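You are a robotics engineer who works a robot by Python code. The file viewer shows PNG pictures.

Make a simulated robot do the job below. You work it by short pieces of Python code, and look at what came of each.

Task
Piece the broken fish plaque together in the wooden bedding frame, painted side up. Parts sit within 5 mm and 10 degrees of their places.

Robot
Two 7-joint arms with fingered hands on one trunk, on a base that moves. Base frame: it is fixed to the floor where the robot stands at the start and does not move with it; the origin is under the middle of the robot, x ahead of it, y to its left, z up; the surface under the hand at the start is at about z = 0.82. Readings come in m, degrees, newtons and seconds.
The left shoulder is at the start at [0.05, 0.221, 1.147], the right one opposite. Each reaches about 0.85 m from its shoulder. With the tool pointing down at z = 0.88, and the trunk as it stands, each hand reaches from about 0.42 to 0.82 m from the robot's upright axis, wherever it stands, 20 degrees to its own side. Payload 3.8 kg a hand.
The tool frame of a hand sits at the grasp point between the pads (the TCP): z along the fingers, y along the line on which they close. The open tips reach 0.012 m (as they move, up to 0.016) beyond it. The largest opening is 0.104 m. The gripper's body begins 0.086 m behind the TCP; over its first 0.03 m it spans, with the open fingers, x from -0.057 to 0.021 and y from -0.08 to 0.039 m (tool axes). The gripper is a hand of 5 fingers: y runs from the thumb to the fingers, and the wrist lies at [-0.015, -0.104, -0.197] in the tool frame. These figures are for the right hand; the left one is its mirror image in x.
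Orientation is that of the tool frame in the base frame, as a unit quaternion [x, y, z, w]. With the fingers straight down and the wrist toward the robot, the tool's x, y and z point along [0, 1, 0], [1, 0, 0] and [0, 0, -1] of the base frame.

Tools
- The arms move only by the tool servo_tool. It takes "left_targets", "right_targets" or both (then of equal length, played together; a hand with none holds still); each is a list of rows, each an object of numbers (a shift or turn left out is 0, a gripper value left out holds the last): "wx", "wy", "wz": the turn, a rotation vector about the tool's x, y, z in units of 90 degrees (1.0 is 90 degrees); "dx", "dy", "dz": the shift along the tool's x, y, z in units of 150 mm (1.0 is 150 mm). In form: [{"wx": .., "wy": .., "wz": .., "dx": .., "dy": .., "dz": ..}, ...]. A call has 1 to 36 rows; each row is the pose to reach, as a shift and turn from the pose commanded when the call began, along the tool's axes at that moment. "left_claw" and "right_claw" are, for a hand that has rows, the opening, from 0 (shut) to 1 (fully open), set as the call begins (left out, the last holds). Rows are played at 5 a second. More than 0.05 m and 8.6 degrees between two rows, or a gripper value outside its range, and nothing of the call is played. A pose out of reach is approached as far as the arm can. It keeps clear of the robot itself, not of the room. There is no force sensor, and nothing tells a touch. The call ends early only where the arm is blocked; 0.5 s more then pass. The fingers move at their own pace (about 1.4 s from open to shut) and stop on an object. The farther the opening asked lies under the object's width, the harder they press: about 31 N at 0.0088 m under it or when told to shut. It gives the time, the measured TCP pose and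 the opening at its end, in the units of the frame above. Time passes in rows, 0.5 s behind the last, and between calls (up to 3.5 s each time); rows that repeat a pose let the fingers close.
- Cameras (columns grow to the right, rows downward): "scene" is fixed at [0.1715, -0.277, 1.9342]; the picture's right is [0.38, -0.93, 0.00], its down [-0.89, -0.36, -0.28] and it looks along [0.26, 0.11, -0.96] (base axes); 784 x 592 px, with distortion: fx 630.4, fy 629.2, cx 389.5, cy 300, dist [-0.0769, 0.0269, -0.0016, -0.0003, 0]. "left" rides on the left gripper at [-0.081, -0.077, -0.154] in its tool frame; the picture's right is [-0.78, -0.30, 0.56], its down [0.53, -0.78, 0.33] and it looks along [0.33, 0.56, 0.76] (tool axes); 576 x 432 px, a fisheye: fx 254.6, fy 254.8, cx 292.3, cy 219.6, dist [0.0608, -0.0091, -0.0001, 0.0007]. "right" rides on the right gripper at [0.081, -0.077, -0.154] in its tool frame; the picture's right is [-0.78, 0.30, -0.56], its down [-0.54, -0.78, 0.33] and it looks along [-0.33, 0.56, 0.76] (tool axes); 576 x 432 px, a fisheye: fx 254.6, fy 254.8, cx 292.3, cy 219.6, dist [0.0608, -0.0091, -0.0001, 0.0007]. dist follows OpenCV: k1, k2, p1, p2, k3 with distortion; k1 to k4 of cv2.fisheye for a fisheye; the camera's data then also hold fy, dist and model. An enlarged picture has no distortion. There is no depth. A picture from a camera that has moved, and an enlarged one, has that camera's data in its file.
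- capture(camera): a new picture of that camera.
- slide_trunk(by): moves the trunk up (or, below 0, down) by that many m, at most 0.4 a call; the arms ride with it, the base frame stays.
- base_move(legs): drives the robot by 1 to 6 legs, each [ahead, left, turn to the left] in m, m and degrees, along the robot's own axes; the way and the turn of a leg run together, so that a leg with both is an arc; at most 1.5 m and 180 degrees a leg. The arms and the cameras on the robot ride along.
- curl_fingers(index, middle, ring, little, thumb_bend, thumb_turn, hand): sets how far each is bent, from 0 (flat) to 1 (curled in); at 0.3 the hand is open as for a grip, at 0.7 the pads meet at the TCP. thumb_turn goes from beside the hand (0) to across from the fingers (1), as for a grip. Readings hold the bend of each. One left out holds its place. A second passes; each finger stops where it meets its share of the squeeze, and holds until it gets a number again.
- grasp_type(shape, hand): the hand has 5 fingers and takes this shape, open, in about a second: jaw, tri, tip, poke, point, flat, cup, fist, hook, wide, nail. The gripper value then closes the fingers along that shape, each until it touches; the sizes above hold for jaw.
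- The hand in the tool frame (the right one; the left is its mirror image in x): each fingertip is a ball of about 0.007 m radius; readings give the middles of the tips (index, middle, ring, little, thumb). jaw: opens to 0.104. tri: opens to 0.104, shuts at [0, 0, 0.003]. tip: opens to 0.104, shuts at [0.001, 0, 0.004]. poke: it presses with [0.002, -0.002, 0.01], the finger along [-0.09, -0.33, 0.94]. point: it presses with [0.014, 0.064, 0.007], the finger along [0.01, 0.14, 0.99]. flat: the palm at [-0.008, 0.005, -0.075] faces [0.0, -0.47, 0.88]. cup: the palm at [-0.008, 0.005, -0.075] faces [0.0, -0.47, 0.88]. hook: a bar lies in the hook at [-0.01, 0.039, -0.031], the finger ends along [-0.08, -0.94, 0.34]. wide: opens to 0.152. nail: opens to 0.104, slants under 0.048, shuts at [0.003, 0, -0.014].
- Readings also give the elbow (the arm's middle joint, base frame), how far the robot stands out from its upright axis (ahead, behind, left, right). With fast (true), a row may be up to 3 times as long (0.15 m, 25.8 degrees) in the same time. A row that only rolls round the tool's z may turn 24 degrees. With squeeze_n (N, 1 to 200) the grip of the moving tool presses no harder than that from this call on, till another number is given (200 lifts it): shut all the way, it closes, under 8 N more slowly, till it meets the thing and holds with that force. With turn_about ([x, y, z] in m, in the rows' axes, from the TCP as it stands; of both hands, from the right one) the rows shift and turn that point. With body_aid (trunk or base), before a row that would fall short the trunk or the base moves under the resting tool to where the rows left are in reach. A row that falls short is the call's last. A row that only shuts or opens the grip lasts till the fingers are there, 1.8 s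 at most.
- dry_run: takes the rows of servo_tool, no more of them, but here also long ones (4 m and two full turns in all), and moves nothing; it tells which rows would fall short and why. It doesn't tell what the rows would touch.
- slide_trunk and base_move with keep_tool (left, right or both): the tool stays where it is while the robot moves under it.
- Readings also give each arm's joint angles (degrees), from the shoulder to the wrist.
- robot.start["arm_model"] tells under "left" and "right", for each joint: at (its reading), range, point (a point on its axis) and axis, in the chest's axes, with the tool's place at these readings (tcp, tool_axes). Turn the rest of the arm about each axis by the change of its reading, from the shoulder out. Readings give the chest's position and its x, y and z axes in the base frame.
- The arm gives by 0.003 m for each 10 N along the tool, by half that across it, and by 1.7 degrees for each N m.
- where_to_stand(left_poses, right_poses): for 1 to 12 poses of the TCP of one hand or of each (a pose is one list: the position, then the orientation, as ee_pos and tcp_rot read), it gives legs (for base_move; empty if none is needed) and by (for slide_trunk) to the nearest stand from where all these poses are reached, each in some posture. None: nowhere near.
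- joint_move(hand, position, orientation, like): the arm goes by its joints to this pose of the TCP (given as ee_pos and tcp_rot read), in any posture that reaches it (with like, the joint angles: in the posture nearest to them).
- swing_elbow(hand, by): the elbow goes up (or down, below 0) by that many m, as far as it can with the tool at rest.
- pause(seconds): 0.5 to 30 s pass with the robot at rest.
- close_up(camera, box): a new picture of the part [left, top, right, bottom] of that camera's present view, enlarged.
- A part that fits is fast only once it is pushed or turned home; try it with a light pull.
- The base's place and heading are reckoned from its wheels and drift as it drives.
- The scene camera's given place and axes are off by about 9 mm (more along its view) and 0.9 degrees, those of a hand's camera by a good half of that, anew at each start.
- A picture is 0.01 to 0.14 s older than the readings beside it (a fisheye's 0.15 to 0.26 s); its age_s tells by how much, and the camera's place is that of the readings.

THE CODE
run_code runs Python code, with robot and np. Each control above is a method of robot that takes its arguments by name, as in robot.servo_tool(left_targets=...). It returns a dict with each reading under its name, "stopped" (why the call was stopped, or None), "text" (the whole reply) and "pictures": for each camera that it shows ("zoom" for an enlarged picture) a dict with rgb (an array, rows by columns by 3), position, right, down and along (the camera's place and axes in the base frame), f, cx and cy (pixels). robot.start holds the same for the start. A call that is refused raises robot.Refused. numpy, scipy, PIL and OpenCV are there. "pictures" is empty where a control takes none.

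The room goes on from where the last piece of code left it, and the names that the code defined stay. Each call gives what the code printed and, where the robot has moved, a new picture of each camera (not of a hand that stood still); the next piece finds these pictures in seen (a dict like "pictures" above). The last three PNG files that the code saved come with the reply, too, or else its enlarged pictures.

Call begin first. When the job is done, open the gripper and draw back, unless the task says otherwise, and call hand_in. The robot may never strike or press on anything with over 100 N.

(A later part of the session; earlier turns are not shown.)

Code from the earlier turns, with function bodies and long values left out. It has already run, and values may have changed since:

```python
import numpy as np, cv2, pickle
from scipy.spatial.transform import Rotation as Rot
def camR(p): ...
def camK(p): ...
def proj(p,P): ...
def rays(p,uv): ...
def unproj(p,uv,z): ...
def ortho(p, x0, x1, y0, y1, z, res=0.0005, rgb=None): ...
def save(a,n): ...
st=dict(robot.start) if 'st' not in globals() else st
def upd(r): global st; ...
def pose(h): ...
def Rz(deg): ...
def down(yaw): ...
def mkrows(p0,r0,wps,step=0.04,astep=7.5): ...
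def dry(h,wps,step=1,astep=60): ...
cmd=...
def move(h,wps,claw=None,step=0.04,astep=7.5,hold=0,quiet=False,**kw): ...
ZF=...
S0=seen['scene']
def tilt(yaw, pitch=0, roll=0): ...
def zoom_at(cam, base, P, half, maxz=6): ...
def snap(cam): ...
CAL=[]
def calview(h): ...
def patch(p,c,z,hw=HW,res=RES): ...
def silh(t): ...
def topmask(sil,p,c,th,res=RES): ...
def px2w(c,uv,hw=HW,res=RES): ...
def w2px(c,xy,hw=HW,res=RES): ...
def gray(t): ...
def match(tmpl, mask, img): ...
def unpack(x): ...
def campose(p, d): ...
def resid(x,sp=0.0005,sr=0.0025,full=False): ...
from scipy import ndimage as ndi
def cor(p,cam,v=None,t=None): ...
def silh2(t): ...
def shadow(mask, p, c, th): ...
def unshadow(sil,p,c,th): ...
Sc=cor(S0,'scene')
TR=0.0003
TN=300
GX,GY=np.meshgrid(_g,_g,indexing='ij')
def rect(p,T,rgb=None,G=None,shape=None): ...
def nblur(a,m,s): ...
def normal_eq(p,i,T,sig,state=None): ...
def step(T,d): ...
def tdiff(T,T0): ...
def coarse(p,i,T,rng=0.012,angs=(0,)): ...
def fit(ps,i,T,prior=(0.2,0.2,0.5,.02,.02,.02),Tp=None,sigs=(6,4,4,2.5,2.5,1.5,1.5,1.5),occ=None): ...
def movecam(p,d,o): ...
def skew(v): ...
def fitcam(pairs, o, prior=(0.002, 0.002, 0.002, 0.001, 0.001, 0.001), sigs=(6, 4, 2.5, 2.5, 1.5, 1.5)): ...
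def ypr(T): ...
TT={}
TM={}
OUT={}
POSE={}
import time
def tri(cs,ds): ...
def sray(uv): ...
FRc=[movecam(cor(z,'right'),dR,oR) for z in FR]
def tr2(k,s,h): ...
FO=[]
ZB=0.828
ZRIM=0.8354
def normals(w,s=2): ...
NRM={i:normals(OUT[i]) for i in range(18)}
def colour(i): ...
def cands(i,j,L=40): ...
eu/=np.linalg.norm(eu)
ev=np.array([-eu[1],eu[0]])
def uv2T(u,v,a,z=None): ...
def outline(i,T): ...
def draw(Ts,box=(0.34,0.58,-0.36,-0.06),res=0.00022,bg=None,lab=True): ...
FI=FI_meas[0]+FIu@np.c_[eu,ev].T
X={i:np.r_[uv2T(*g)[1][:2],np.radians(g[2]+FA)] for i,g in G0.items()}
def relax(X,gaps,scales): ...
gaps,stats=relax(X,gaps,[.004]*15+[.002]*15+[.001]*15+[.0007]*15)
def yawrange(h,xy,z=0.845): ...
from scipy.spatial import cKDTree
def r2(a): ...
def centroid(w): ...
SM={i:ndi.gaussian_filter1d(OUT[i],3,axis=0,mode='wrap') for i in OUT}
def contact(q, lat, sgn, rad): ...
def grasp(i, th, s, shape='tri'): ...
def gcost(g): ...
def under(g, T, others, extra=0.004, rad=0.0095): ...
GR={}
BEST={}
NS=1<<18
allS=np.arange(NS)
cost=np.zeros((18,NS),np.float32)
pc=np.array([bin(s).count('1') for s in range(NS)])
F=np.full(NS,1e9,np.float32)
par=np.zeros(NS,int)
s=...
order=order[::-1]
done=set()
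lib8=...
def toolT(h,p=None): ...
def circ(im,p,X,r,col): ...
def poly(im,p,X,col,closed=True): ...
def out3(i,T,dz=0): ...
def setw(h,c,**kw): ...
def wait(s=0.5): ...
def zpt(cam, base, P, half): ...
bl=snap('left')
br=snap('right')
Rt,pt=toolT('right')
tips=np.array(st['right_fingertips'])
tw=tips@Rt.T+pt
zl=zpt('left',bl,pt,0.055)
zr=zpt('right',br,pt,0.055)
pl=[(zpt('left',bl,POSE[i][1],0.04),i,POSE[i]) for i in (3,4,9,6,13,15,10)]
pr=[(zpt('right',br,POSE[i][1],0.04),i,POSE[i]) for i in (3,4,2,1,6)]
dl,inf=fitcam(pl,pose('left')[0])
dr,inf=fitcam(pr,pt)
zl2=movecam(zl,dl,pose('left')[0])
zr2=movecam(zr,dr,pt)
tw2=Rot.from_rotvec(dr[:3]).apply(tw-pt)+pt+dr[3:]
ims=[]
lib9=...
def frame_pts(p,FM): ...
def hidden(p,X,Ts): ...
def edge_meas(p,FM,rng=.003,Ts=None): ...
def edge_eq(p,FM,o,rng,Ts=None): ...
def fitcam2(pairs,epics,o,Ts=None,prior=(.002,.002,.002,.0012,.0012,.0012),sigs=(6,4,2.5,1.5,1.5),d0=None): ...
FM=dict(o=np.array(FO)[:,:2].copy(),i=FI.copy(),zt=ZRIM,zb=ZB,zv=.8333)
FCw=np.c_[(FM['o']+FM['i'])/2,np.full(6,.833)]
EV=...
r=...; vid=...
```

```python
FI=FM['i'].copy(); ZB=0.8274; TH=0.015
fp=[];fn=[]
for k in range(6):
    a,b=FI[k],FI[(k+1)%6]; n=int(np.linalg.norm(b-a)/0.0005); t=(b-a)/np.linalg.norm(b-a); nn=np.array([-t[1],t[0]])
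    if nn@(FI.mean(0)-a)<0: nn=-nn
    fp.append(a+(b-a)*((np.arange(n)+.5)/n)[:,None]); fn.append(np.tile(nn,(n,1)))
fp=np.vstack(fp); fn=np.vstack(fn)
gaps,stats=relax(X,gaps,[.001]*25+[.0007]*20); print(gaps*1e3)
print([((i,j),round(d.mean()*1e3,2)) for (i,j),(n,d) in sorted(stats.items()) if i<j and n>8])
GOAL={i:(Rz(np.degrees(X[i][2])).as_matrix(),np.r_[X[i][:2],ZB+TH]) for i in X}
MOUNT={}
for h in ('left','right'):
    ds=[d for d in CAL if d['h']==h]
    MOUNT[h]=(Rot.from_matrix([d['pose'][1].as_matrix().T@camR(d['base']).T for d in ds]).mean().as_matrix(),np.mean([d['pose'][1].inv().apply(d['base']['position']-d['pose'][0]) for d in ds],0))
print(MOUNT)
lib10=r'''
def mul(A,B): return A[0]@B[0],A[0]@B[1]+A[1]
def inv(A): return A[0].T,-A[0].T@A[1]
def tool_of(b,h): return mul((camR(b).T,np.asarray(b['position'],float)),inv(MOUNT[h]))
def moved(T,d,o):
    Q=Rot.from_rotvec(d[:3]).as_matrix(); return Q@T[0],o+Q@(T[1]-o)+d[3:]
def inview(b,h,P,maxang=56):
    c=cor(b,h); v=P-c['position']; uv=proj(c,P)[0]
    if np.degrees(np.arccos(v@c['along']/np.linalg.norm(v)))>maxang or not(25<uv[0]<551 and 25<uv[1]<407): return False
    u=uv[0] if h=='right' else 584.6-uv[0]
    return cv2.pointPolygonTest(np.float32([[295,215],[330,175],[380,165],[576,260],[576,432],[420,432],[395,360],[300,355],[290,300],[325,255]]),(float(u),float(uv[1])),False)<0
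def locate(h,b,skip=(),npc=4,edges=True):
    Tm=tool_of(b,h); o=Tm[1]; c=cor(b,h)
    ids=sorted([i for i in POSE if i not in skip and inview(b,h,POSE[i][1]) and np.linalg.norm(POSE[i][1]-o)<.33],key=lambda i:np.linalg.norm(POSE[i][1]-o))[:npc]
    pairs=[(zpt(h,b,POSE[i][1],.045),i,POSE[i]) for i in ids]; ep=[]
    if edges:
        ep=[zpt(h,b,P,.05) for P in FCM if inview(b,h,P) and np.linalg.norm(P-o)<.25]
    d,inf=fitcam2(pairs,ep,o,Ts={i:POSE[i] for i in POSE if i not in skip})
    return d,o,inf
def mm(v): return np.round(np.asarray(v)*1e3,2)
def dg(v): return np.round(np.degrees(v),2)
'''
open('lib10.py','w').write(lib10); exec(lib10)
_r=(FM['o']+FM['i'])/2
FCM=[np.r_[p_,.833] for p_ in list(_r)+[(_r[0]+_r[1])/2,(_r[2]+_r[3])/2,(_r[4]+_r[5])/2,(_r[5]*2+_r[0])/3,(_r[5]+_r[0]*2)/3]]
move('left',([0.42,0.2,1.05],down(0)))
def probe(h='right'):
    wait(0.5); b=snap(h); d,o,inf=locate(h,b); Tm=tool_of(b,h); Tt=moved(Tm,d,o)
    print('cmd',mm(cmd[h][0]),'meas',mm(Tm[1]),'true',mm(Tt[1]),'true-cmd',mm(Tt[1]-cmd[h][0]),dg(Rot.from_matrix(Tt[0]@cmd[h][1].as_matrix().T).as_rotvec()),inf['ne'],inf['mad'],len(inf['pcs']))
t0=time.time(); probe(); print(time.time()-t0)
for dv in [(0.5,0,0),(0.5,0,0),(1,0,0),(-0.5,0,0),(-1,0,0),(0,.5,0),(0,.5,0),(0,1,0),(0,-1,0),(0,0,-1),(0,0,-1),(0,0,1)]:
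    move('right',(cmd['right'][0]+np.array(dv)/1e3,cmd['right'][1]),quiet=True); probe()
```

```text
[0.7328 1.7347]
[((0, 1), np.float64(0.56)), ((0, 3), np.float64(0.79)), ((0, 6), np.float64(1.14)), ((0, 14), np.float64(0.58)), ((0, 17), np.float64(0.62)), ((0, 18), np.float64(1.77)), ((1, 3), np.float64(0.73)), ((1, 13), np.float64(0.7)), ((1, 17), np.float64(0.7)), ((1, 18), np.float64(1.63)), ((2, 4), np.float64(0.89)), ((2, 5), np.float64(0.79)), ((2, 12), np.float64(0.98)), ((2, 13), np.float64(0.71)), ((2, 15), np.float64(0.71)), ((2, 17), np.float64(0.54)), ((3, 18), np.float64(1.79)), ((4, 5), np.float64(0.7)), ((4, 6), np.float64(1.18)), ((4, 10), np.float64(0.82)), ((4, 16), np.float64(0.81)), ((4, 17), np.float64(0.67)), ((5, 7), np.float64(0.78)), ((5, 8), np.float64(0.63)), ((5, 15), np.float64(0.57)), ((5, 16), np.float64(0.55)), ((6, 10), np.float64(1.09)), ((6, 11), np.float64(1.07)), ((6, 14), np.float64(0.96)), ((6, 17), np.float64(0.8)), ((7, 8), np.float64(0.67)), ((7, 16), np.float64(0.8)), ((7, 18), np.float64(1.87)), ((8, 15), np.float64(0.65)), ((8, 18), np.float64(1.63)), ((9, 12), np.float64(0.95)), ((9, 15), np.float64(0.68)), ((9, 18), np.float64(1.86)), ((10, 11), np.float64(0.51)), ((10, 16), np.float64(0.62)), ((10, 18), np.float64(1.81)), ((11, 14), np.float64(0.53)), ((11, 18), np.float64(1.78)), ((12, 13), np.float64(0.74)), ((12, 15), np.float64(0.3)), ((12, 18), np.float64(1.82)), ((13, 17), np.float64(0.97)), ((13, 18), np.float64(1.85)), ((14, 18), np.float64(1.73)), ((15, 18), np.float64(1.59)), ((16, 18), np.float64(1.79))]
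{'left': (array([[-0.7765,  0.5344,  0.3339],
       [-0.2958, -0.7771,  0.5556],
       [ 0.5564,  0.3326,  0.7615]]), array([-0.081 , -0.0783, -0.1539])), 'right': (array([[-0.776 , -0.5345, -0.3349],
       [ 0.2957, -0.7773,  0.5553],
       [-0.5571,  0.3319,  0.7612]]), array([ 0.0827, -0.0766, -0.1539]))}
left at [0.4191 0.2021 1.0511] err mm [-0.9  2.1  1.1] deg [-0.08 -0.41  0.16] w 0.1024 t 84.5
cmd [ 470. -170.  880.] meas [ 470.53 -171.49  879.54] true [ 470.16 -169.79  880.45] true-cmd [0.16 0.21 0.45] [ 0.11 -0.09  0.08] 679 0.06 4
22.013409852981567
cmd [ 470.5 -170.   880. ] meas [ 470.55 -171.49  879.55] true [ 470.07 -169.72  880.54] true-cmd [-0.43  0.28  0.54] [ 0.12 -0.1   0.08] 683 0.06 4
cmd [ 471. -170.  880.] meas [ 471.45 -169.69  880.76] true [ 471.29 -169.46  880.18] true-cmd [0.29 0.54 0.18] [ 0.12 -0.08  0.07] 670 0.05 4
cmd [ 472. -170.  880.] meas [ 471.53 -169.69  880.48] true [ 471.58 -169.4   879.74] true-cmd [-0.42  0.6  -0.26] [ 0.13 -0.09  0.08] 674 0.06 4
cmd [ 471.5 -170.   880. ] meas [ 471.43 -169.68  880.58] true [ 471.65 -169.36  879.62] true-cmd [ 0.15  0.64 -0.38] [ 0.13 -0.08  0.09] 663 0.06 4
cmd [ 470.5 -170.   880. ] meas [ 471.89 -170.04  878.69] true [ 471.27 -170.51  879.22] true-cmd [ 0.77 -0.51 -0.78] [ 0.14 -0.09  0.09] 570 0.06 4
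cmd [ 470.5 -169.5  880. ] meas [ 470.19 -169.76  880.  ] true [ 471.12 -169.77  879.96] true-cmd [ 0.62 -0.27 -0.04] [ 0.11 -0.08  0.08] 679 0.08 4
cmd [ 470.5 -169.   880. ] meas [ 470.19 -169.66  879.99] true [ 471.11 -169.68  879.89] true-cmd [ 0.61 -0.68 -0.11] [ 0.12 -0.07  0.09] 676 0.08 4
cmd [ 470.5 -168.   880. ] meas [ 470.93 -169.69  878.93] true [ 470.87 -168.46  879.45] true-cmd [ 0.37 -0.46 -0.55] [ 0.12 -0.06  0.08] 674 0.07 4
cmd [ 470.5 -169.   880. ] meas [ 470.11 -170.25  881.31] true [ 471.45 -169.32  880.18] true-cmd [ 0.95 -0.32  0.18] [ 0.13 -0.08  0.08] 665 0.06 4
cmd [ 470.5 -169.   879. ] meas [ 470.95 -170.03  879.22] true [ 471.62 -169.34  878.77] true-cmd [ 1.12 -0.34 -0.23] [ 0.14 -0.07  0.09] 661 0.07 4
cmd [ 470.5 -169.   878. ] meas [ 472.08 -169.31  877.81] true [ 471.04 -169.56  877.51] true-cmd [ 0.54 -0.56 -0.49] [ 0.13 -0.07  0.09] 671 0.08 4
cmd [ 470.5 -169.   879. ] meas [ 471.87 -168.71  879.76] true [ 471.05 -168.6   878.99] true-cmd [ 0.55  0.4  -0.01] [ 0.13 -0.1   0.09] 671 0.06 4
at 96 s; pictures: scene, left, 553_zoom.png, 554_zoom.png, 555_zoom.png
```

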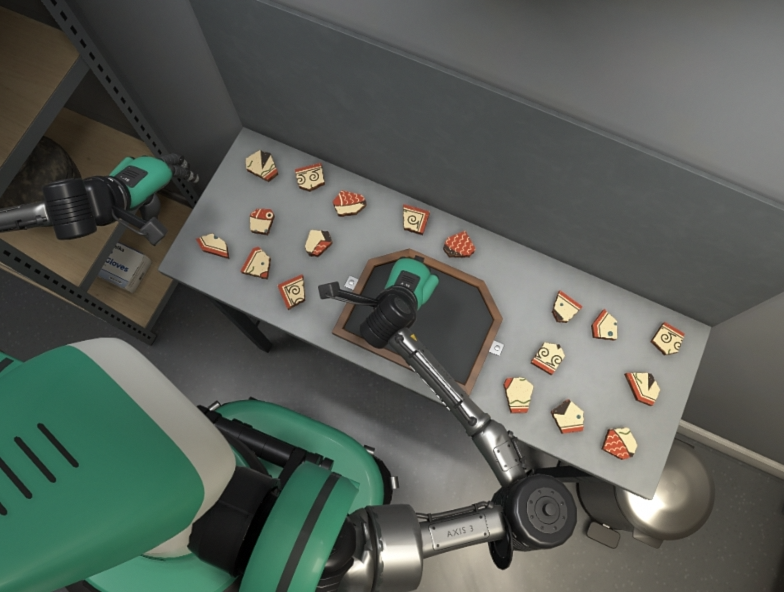

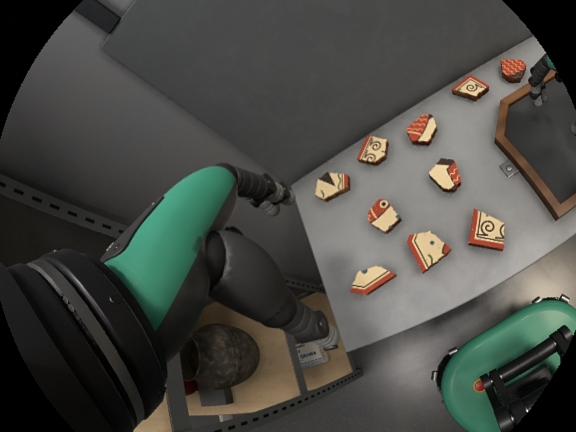

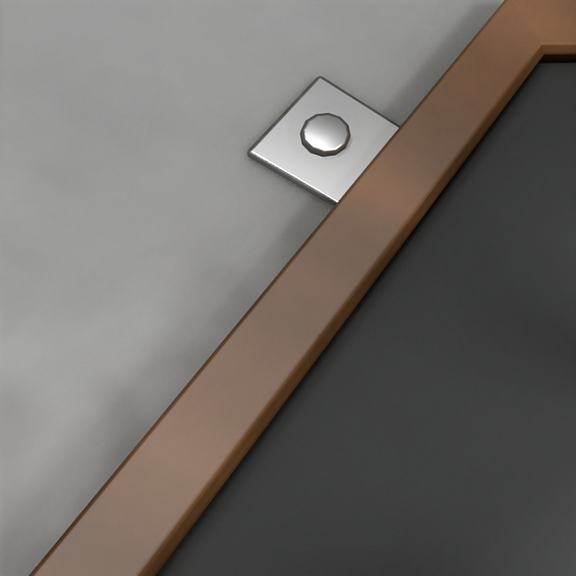

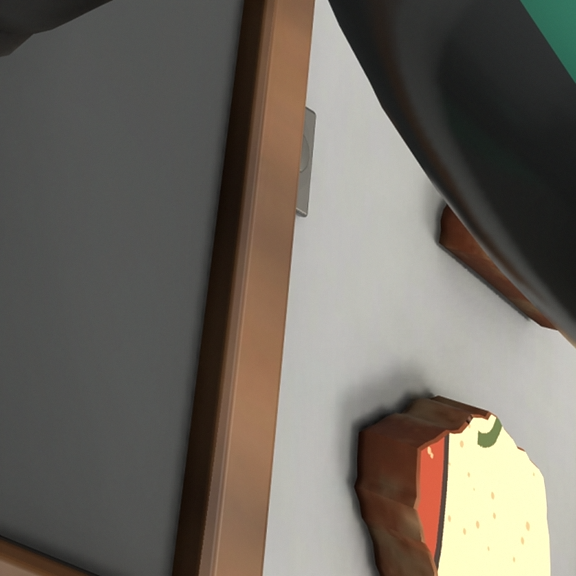

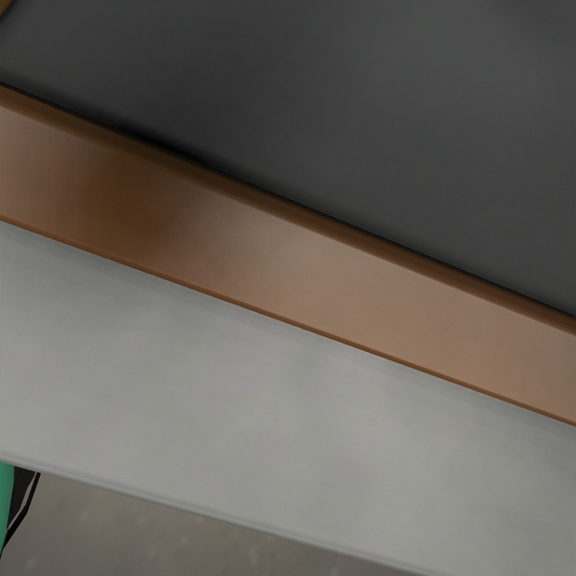

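```python
Tt=moved(tool_of(br,'right'),dr,pt)
for name,a,b in [('DIP idx',(117,613),(1327-864,90)),('PIP idx',(0,508),(1425-864,10)),('thumb IP',(623,268),(1212-864,688)),('ring PIP',(133,268),(1630-864,262))]:
    Xp,e=tri([zl2['position'],zr2['position']],[rays(zl2,np.array(a)/1.5)[0],rays(zr2,np.array(b)/1.5)[0]]); print(name,mm(Tt[0].T@(Xp-Tt[1])),round(e,2))
# wall: foot line in several views
Wp=[]
for k,uv in [(0,[(60,115),(200,165)]),(4,[(60,127),(280,170)]),(10,[(300,165),(450,128)])]:
    pass
zs=zpt('scene',S0,[0.675,-0.1,0.82],0.1)
im=ortho(zs,0.62,0.72,-0.2,0.0,0.8203,0.0002); g=gray(im)
for c in (100,300,500,700,900):
    pr=g[:,c-10:c+10].mean(1); k=np.argmax(np.diff(ndi.gaussian_filter1d(pr,1.5))[100:290])+100; print('wall foot',0.72-(k+1)*.0002,-(c+.5)*.0002)
def xwall(y): return 0.6806+0.0538*y
print(xwall(-0.02),xwall(-.18))
ims=[]
for p in (cor(CAL[0]['base'],'right'),cor(CAL[6]['base'],'left')):
    im=p['rgb'].copy(); ys=np.linspace(-0.724,0.273,60)
    for z in (0.8203,1.0,1.2,1.3,1.4): poly(im,p,np.c_[xwall(ys),ys,np.full(60,z)],(0,255,0),False)
    for y in ys[[0,-1]]: poly(im,p,np.c_[np.full(30,xwall(y)),np.full(30,y),np.linspace(.82,1.4,30)],(255,0,0),False)
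    ims.append(im)
save(np.hstack(ims),'a.png')
im=Sc['rgb'].copy()
for z in (0.8203,1.0,1.2,1.3,1.4): poly(im,Sc,np.c_[xwall(ys),ys,np.full(60,z)],(0,255,0),False)
for y in ys[[0,-1]]: poly(im,Sc,np.c_[np.full(30,xwall(y)),np.full(30,y),np.linspace(.82,1.4,30)],(255,0,0),False)
save(im,'b.png')
```

```text
DIP idx [ 19.01  38.72 -10.58] 0.18
PIP idx [ 20.1   41.4  -34.14] 0.48
thumb IP [  9.21 -42.95 -16.45] 0.02
ring PIP [-21.43  25.75 -34.32] 0.17
wall foot 0.6796 -0.0201
wall foot 0.6772 -0.0601
wall foot 0.6749999999999999 -0.10010000000000001
wall foot 0.6728 -0.1401
wall foot 0.6704 -0.1801
0.679524 0.670916
at 96 s; pictures: a.png, b.png
```

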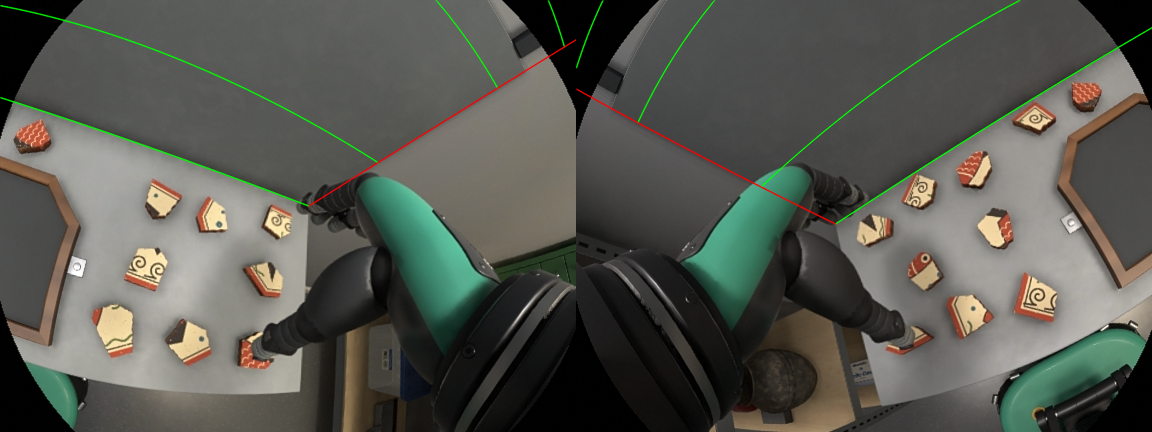

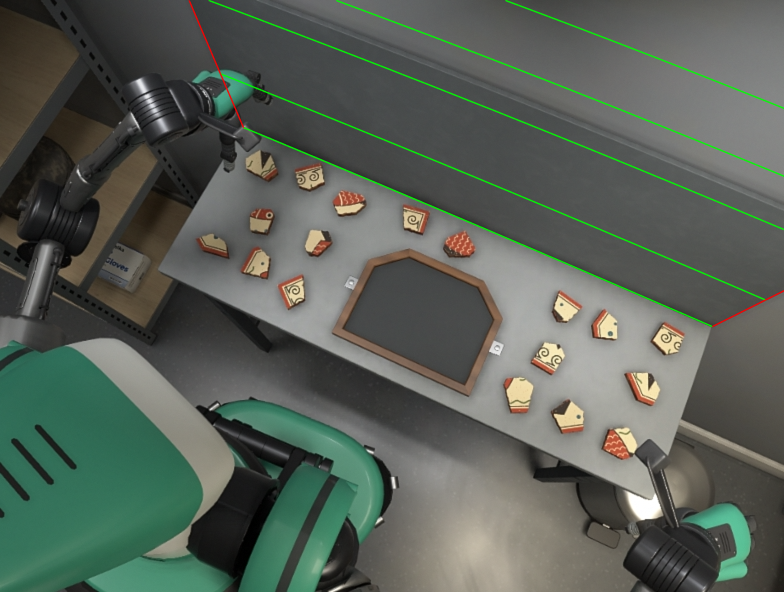

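```python
lib11=r'''
def xwall(y): return 0.6807+0.0575*y
def spheres(h,w,shape='tri'):
    a=w/2; S=[]
    for x in ((.009,-.009) if shape=='tri' else (0.,)):
        S+=[(x,a+.007,.004,.009),(x+.002,a+.0135,-.0105,.009),(x+.004,a*.7+.024,-.034,.010)]
    S+=[(x,.036,-.08,.012) for x in (.012,-.008,-.028,-.046)]+[(-.01,.03,-.032,.01),(-.028,.026,-.034,.01),(-.043,.024,-.046,.01),(-.04,-.008,-.06,.012)]
    S+=[(x,y,z,.012) for x in (.01,-.046) for y,z in ((.027,-.10),(-.02,-.10),(-.06,-.115),(-.02,-.14))]
    S+=[(0,-a-.008,.003,.01),(0,-a-.017,-.0165,.012),(0,-.045,-.075,.025),(-.015,-.07,-.15,.05),(-.015,-.104,-.197,.062),(.082,-.077,-.158,.028)]
    S=np.array(S)
    if h=='left': S[:,0]*=-1
    return S
def wallclear(h,p,R,w,shape='tri'):
    S=spheres(h,w,shape); X=S[:,:3]@R.T+p; return float(np.min(xwall(X[:,1])-X[:,0]-S[:,3]))
def gpose(g,T,roll=0,depth=.0036,near=0):
    yaw=(g['th']+ypr(T)[0]-near+180)%360-180+near; R=tilt(yaw,0,roll)
    c=T[0]@np.r_[g['tcp'],0]+T[1]-[0,0,depth]
    return c-R.apply([0,0,.0034]),R,yaw
def chroma(I): return (I.max(-1)-I.min(-1))/(I.mean(-1)+12)
def mkocc(i):
    ct=ndi.binary_erosion(chroma(TT[i])>.3,iterations=2)&TM[i]
    def occ(p,T):
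        I,ok=rect(p,T); low=chroma(cv2.GaussianBlur(I,(0,0),1.))<.13
        low=ndi.binary_opening(low,iterations=3); l,n=ndi.label(low)
        keep=[k for k in range(1,n+1) if (ct&(l==k)).sum()>120]
        return ndi.binary_dilation(np.isin(l,keep),iterations=4)
    return occ
def find(p,i,T,prior,rng=.008,angs=(0,),show=None):
    T1,sc=coarse(p,i,T,rng,angs); best=None
    for T0 in ([T1] if np.linalg.norm(T1[1]-T[1])<.002 else [T1,T]):
        T2,inf,sd=fit(p,i,T0,prior,Tp=T,occ=mkocc(i),sigs=(6,4,4,2.5,2.5,1.5,1.5))
        if best is None or inf[0]['cc']*min(inf[0]['frac'],.4)>best[1]['cc']*min(best[1]['frac'],.4): best=(T2,inf[0],sd)
    return best
def overlay(p,items,name=None):
    im=p['rgb'].copy()
    for i,T,col in items: poly(im,p,out3(i,T),col)
    if name: save(im,name)
    return im
def ydiff(A,B): return (ypr(A)[0]-ypr(B)[0]+180)%360-180
def toolcmd(h): return cmd[h][1].as_matrix(),cmd[h][0]
def rel_piece(h,i,Trel,prior,rng=.008,angs=(0,)):
    # pose of shard i in the tool frame, from the hand camera
    b=snap(h); Tm=tool_of(b,h); T=mul(Tm,Trel); z=zpt(h,b,T[1],.048)
    T2,inf,sd=find(z,i,T,prior,rng,angs)
    return mul(inv(Tm),T2),inf,sd,z,T2,b
def aim(h,i,g,roll,dz,depth=.0036,near=0,tol=.0007,tries=2):
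    # bring the open hand dz above its grasp on shard i, guided by the hand camera
    p,R,yaw=gpose(g,POSE[i],roll,depth,near); p=p+[0,0,dz]
    for k in range(tries+1):
        move(h,(p+OFF[h],R),quiet=True,step=.015,hold=1); wait(.5)
        Tr,inf,sd,z,T2,b=rel_piece(h,i,mul(inv((R.as_matrix(),p)),POSE[i]),(.003,.003,.05,.004,.004,.0015))
        Tt=mul(POSE[i],inv(Tr)); Tw=mul((R.as_matrix(),p),Tr); e=POSE[i][1]-Tw[1]
        print(' aim dz',dz,'err',mm(e),'yaw err',round(ydiff(POSE[i],Tw),2),inf)
        if inf['cc']<.9 or np.abs(e).max()>.006: raise RuntimeError('shard not where expected')
        if np.abs(e).max()<tol or k==tries: break
        OFF[h]=OFF[h]-e*.8
    return z,T2
'''
open('lib11.py','w').write(lib11); exec(lib11)
OFF={'left':np.zeros(3),'right':np.zeros(3)}
# targets: ring shards close to the rim, so the inner gaps are as wide as can be
import inspect
Xn={i:X[i].copy() for i in X}; NOM=dict(GOAL)
def relax_fixed(X,g_rim):
    gp=np.array([.0014,g_rim])
    for k in range(6):
        gp_,stats=relax(X,gp,[.001]*6); gp[0]=np.mean(np.concatenate([d for (i,j),(n,d) in stats.items() if j<18]))
    return gp,stats
gp,stats=relax_fixed(X,.0006); print(gp*1e3)
print([((i,j),round(d.mean()*1e3,2)) for (i,j),(n,d) in sorted(stats.items()) if i<j and n>8])
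GOAL={i:(Rz(np.degrees(X[i][2])).as_matrix(),np.r_[X[i][:2],ZB+TH]) for i in X}
print({i:mm(GOAL[i][1]-NOM[i][1])[:2].tolist() for i in GOAL})
save(draw(GOAL),'a.png')
```

```text
[1.4819 0.6   ]
[((0, 1), np.float64(1.42)), ((0, 3), np.float64(1.54)), ((0, 6), np.float64(2.09)), ((0, 14), np.float64(1.32)), ((0, 17), np.float64(1.4)), ((0, 18), np.float64(0.69)), ((1, 3), np.float64(1.35)), ((1, 13), np.float64(1.35)), ((1, 17), np.float64(1.44)), ((1, 18), np.float64(0.54)), ((2, 4), np.float64(1.73)), ((2, 5), np.float64(1.58)), ((2, 12), np.float64(1.79)), ((2, 13), np.float64(1.51)), ((2, 15), np.float64(1.47)), ((2, 17), np.float64(1.23)), ((3, 18), np.float64(0.58)), ((4, 5), np.float64(1.29)), ((4, 6), np.float64(1.82)), ((4, 10), np.float64(1.64)), ((4, 16), np.float64(1.64)), ((4, 17), np.float64(1.45)), ((5, 7), np.float64(1.57)), ((5, 8), np.float64(1.25)), ((5, 15), np.float64(1.49)), ((5, 16), np.float64(1.26)), ((6, 10), np.float64(1.92)), ((6, 11), np.float64(1.82)), ((6, 14), np.float64(1.61)), ((6, 17), np.float64(1.58)), ((7, 8), np.float64(1.35)), ((7, 16), np.float64(1.46)), ((7, 18), np.float64(0.56)), ((8, 15), np.float64(1.37)), ((8, 18), np.float64(0.42)), ((9, 12), np.float64(1.62)), ((9, 15), np.float64(1.44)), ((9, 18), np.float64(0.62)), ((10, 11), np.float64(1.16)), ((10, 16), np.float64(1.25)), ((10, 18), np.float64(0.64)), ((11, 14), np.float64(1.24)), ((11, 18), np.float64(0.55)), ((12, 13), np.float64(1.42)), ((12, 15), np.float64(1.14)), ((12, 18), np.float64(0.67)), ((13, 17), np.float64(1.8)), ((13, 18), np.float64(0.7)), ((14, 18), np.float64(0.55)), ((15, 18), np.float64(0.5)), ((16, 18), np.float64(0.7))]
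{9: [-1.08, 1.43], 13: [-1.17, 0.1], 12: [-1.13, 0.77], 1: [-1.14, -0.56], 3: [-1.26, -1.19], 15: [-0.35, 1.15], 8: [0.37, 1.26], 7: [1.12, 0.93], 0: [-0.48, -1.12], 14: [0.3, -1.26], 11: [1.0, -0.96], 10: [1.16, -0.33], 16: [1.15, 0.31], 5: [0.37, 0.61], 2: [-0.41, 0.38], 4: [0.38, 0.01], 17: [-0.42, -0.33], 6: [0.33, -0.6]}
at 96 s; pictures: a.png
```

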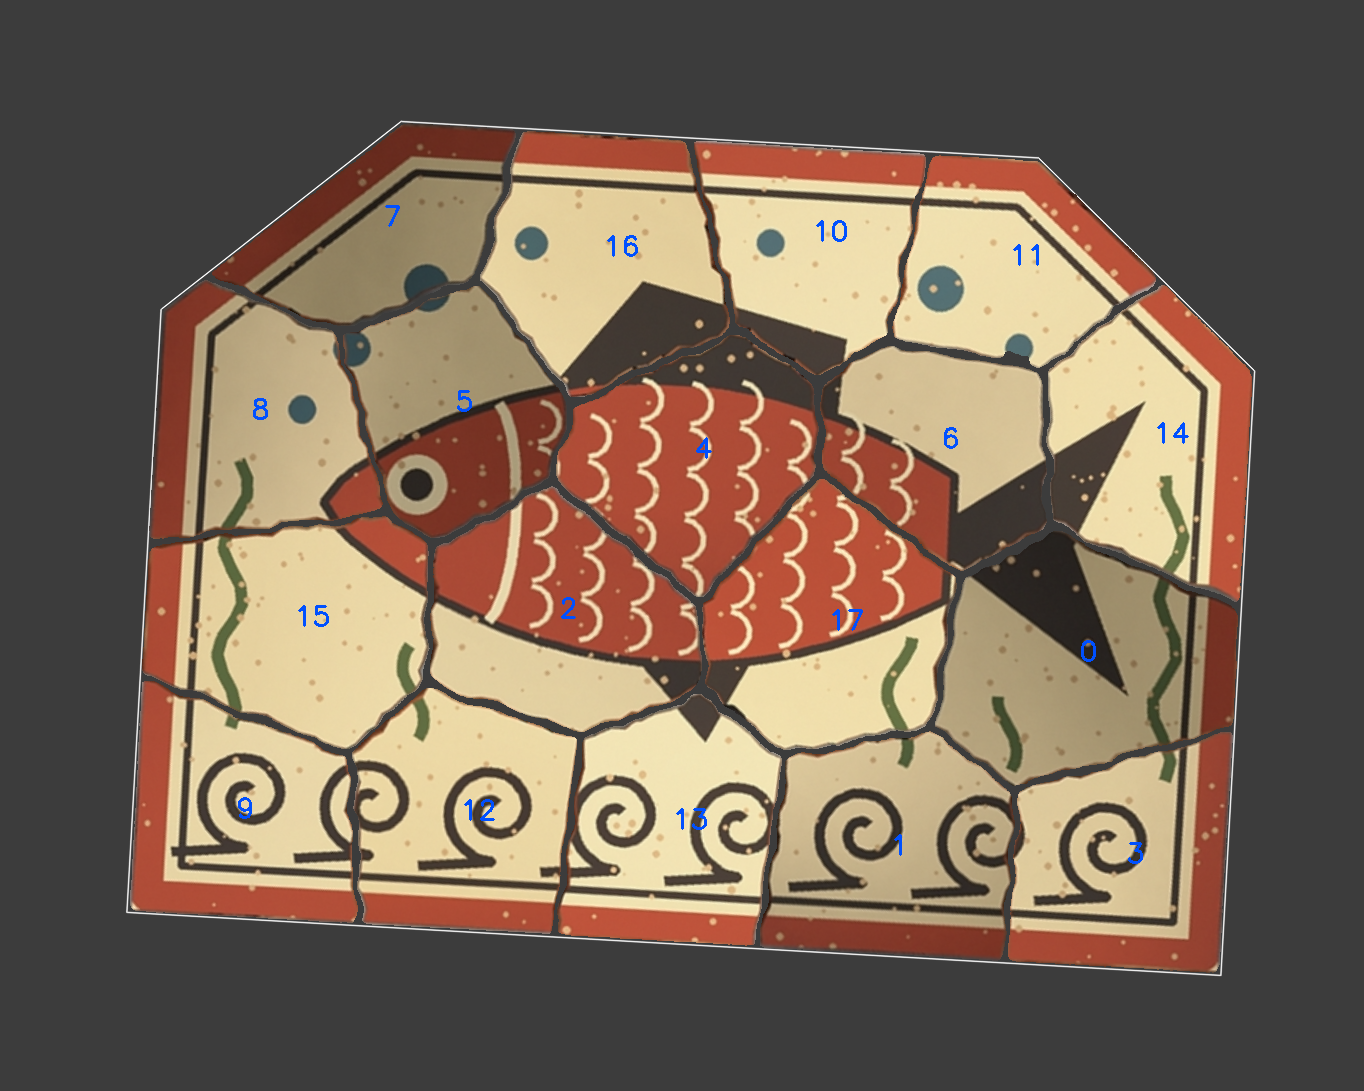

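```python
h='right'; i=13; g=grasp(13,76,-0.001,'tri'); print(g)
p,R,yaw=gpose(g,POSE[i]); print(p,yaw,wallclear(h,p,R.as_matrix(),g['w']+.014))
move(h,[(np.r_[cmd[h][0][:2],0.91],cmd[h][1]),(np.r_[p[:2],0.91],R)],claw=(g['w']+.014)/.104)
z1,T1=aim(h,i,g,0,0.03,tries=1)
z2,T2=aim(h,i,g,0,0.0,tries=1)
save(np.hstack([overlay(z1,[(i,T1,(0,255,0))]),overlay(z2,[(i,T2,(0,255,0))])]),'a.png')
print(st['right_fingertips'],st['right_gripper_width'],st['right_elbow'])
```

```text
{'i': 13, 'th': 76, 's': -0.001, 'shape': 'tri', 'w': np.float64(0.0434551732650824), 'worst': np.float64(5.700899760501021), 'ang': [1, -6, -3], 'dd': np.float64(0.0007499730041426352), 'tcp': array([0.0008, 0.0001]), 'balls': array([[-0.0009,  0.0305],
       [ 0.0164,  0.0254],
       [-0.0064, -0.0288]]), 'ax': array([0.2419, 0.9703])}
[ 0.4698 -0.4542  0.8351] 76.0 0.1208261574349735
right at [ 0.4687 -0.4532  0.9086] err mm [-1.1  1.  -1.4] deg [ 0.7   0.03 -0.01] w 0.0559 t 99.0
 aim dz 0.03 err [ 1.1  -0.62 -0.57] yaw err -0.3 {'rms': 6.4, 'frac': 0.82, 'cc': 0.543}
Traceback (most recent call last):
  File "code34", line 5, in <module>
    z1,T1=aim(h,i,g,0,0.03,tries=1)
          ~~~^^^^^^^^^^^^^^^^^^^^^^
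RuntimeError: shard not where expected
at 101 s; pictures: scene, right, 562_zoom.png
```

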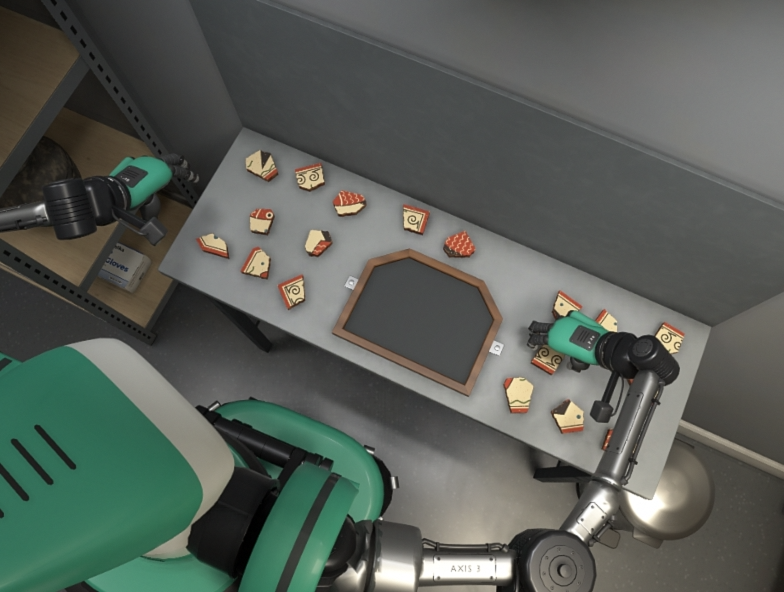

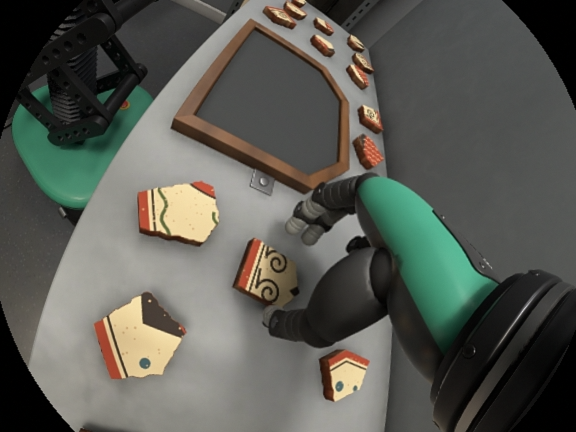

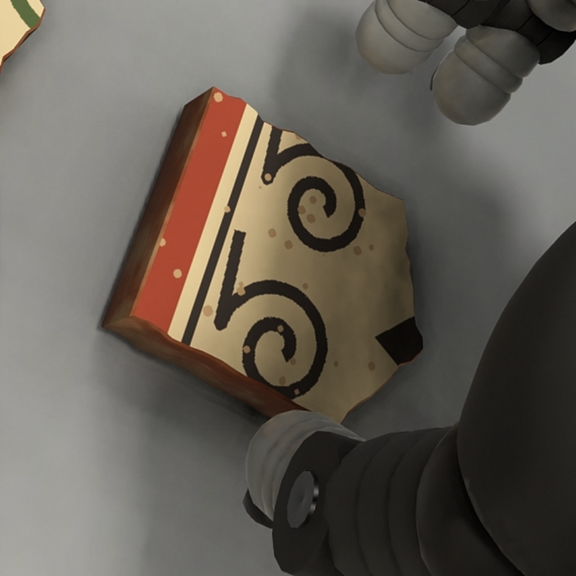

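```python
lib12=r'''
def _b(a,s): return cv2.GaussianBlur(a,(0,0),s)
def normal_eq(p,i,T,sig,state=None):
    R,t=T; I,ok=rect(p,T); m=(TM[i]&ok)
    if state is not None and state.get('occ') is not None: m=m&~state['occ']
    if m.sum()<1500: return np.zeros((6,6)),np.zeros(6),dict(rms=99,frac=0,cc=0)
    mf=m.astype(np.float32); A=nblur(TT[i],mf,sig); B=nblur(I,mf,sig); w=mf.copy(); sg=max(8,3*sig)
    gA=np.stack([-np.gradient(A,axis=0),-np.gradient(A,axis=1)],-1); gm=np.sqrt((gA**2).sum((2,3))/3); kc=np.ones(3,np.float32)
    for it in range(3):
        G=(_b(w*(A*B/kc).sum(-1),sg)+1e-3)/(_b(w*(A*A).sum(-1),sg)+1e-3); G=np.clip(G,.08,10)
        Bn=B/G[...,None]; kc=((w[...,None]*A*Bn).sum((0,1))/(w[...,None]*A*A).sum((0,1))).astype(np.float32); Bn=Bn/kc
        E=Bn-A; en=np.sqrt((E**2).mean(-1)); sc=max(np.median(en[m])*3,7.)+gm*sig*.7
        w=(mf/(1+(en/sc)**2)**2+mf*1e-3).astype(np.float32)
    st_=max(1,int(sig)); s2=np.zeros_like(m); s2[::st_,::st_]=True; sel=ndi.binary_erosion(m)&s2
    gB=np.stack([-np.gradient(Bn,axis=0)[sel],-np.gradient(Bn,axis=1)[sel]],-1)
    g=.5*(gA[sel]+gB)/TR; e=E[sel]; ww=w[sel]; a=A[sel]
    Xl=np.stack([GX[sel],GY[sel],np.zeros(len(a))],1); ray=Xl-(np.asarray(p['position'])-t)@R
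    g3=np.concatenate([g,-((g*ray[:,None,:2]).sum(-1)/ray[:,2:3])[...,None]],-1)
    J=np.concatenate([np.cross(Xl[:,None,:],g3)@R.T,g3@R.T],-1).reshape(-1,6); W=np.repeat(ww,3)
    s=max(np.sqrt((ww*en[sel]**2).sum()/ww.sum()),3.); k=st_**2/(s*s*3*4*np.pi*(sig*sig+4))/4
    wq=np.sqrt(ww)[:,None,None]; u=(gA[sel]*wq).ravel(); v=(gB*wq).ravel(); cc=u@v/np.sqrt((u@u)*(v@v)+1e-9)
    return (J.T*W)@J*k,(J.T*W)@e.ravel()*k,dict(rms=round(float(s),1),frac=round(float(ww.mean()*m.sum()/TM[i].sum()),2),cc=round(float(cc),3))
def coarse(p,i,T,rng=0.012,angs=(0,)):
    k=3; n=int(TN/k+2*rng/(TR*k)); g=(n/2-(np.arange(n)+.5))*TR*k; X,Y=np.meshgrid(g,g,indexing='ij'); G=np.stack([X.ravel(),Y.ravel(),np.zeros(n*n)],1)
    a=cv2.resize(TT[i],None,fx=1/k,fy=1/k,interpolation=cv2.INTER_AREA); m=(cv2.resize(TM[i].astype(np.float32),None,fx=1/k,fy=1/k,interpolation=cv2.INTER_AREA)>.9).astype(np.float32)
    im=cv2.GaussianBlur(p['rgb'],(0,0),max(.5,0.3*TR*k*p['f']/np.linalg.norm(T[1]-p['position']))); best=(-2,T)
    def f(I):
        L=np.log(np.maximum(I,0)+10).astype(np.float32); return np.dstack([_b(L[...,1],.7)-_b(L[...,1],4),(L[...,0]-L[...,1])*.7,(L[...,1]-L[...,2])*.7])
    fa=f(a); m2=np.dstack([m]*3)
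    for an in angs:
        R=T[0]@Rz(an).as_matrix(); I,ok=rect(p,(R,T[1]),im,G,(n,n))
        r=cv2.matchTemplate(f(I),fa,cv2.TM_CCOEFF_NORMED,mask=m2); r[~np.isfinite(r)]=0; r[r>1.01]=0
        yy,xx=np.unravel_index(r.argmax(),r.shape); o=(n-TN/k)/2
        if r.max()>best[0]: best=(float(r.max()),(R,T[1]+R@np.array([(o-yy)*TR*k,(o-xx)*TR*k,0])))
    return best[1],best[0]
'''
open('lib12.py','w').write(lib12); exec(lib12)
t0=time.time()
z1,T1=aim(h,i,g,0,0.03,tries=1); print(time.time()-t0)
z2,T2=aim(h,i,g,0,0.0,tries=1)
save(np.hstack([overlay(z1,[(i,T1,(0,255,0))]),overlay(z2,[(i,T2,(0,255,0))])]),'a.png')
print(st['right_fingertips'],st['right_gripper_width'],st['right_elbow'])
```

```text
aim dz 0.03 err [ 1.19 -0.62 -0.7 ] yaw err -0.29 {'rms': 6.9, 'frac': 0.8, 'cc': 0.995}
 aim dz 0.03 err [ 0.96  0.33 -1.09] yaw err -0.29 {'rms': 7.0, 'frac': 0.8, 'cc': 0.995}
12.018356323242188
 aim dz 0.0 err [ 0.68  1.07 -1.38] yaw err -0.31 {'rms': 7.7, 'frac': 0.79, 'cc': 0.988}
 aim dz 0.0 err [0.04 0.52 0.02] yaw err -0.3 {'rms': 7.5, 'frac': 0.8, 'cc': 0.989}
[[0.0093, 0.0365, 0.0043], [-0.009, 0.0349, 0.0044], [-0.0247, -0.0074, -0.0548], [-0.0366, -0.0082, -0.0621], [0.0004, -0.0355, 0.0029]] 0.0559 [0.1407, -0.494, 1.0945]
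at 105 s; pictures: scene, right, a.png
```

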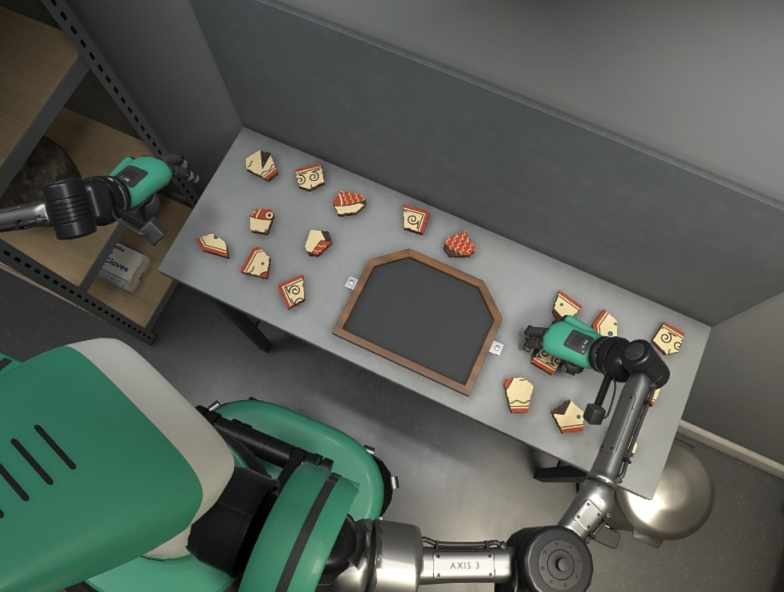

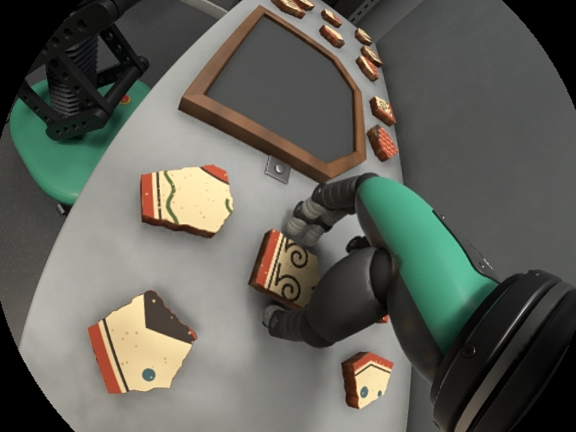

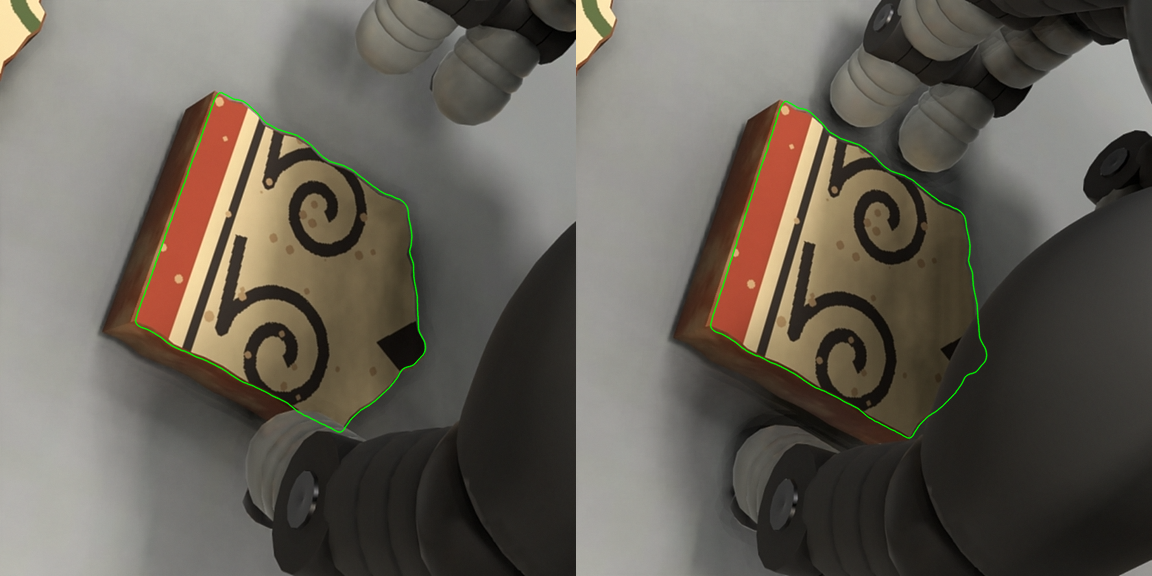

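```python
lib13=r'''
HELD={}
def inhand(h,i,Tr,wide=True):
    Tr2,inf,sd,z,T2,b=rel_piece(h,i,Tr,(.1,.1,.1,.005,.005,.003) if wide else (.02,.02,.02,.001,.001,.001),rng=.006,angs=(-6,0,6) if wide else (0,))
    d=tdiff(Tr2,Tr); Tw=mul(toolcmd(h),Tr2)
    print(' in hand: moved',mm(d[3:]),'turned',dg(d[:3]),'tilt',round(ypr(Tw)[1],2),inf,'sd',mm(sd[3:]),'w',st[h+'_gripper_width'])
    return Tr2,inf,z,T2,b
'''
open('lib13.py','w').write(lib13); exec(lib13)
Tr0=mul(inv((R.as_matrix(),p)),POSE[i])
r=setw(h,0,squeeze_n=8); print(st['time']); wait(.5)
print(st['right_fingertips'],st['right_bend'])
Tr1,inf,z1,T1,b=inhand(h,i,Tr0)
move(h,(cmd[h][0]+[0,0,.02],cmd[h][1]),step=.007); wait(.5)
Tr2,inf,z2,T2,b=inhand(h,i,Tr1)
print(st['right_fingertips'])
wait(5); Tr3,inf,z3,T3,b=inhand(h,i,Tr2)
save(np.hstack([overlay(z1,[(i,T1,(0,255,0))]),overlay(z3,[(i,T3,(0,255,0))])]),'a.png')
```

```text
106.6
[[0.0088, 0.0264, 0.0037], [-0.0087, 0.026, 0.0043], [-0.0252, -0.0065, -0.0623], [-0.036, -0.0079, -0.0693], [-0.0009, -0.0277, 0.0036]] [0.55, 0.55, 1.0, 1.0, 0.54, 1.0]
 in hand: moved [ 0.17 -0.91 -0.06] turned [ 0.76 -0.26  0.12] tilt 0.8 {'rms': 7.9, 'frac': 0.78, 'cc': 0.984} sd [0.29 0.16 0.47] w 0.0388
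right at [ 0.4682 -0.4519  0.8571] err mm [-0.1  2.6  0.3] deg [ 0.47  0.06 -0.02] w 0.0384 t 108.2
 in hand: moved [ 0.1  -0.14 -0.13] turned [ 0.19 -0.33 -0.17] tilt 1.12 {'rms': 8.5, 'frac': 0.77, 'cc': 0.982} sd [0.31 0.17 0.5 ] w 0.0384
[[0.0088, 0.0264, 0.0037], [-0.0074, 0.0261, 0.0037], [-0.0248, -0.004, -0.0664], [-0.0375, -0.0053, -0.0712], [-0.0009, -0.0277, 0.0036]]
 in hand: moved [-0.29 -0.13  0.32] turned [-0.75  0.2  -0.7 ] tilt 0.45 {'rms': 8.3, 'frac': 0.77, 'cc': 0.98} sd [0.31 0.17 0.5 ] w 0.0373
at 114 s; pictures: scene, right, a.png
```

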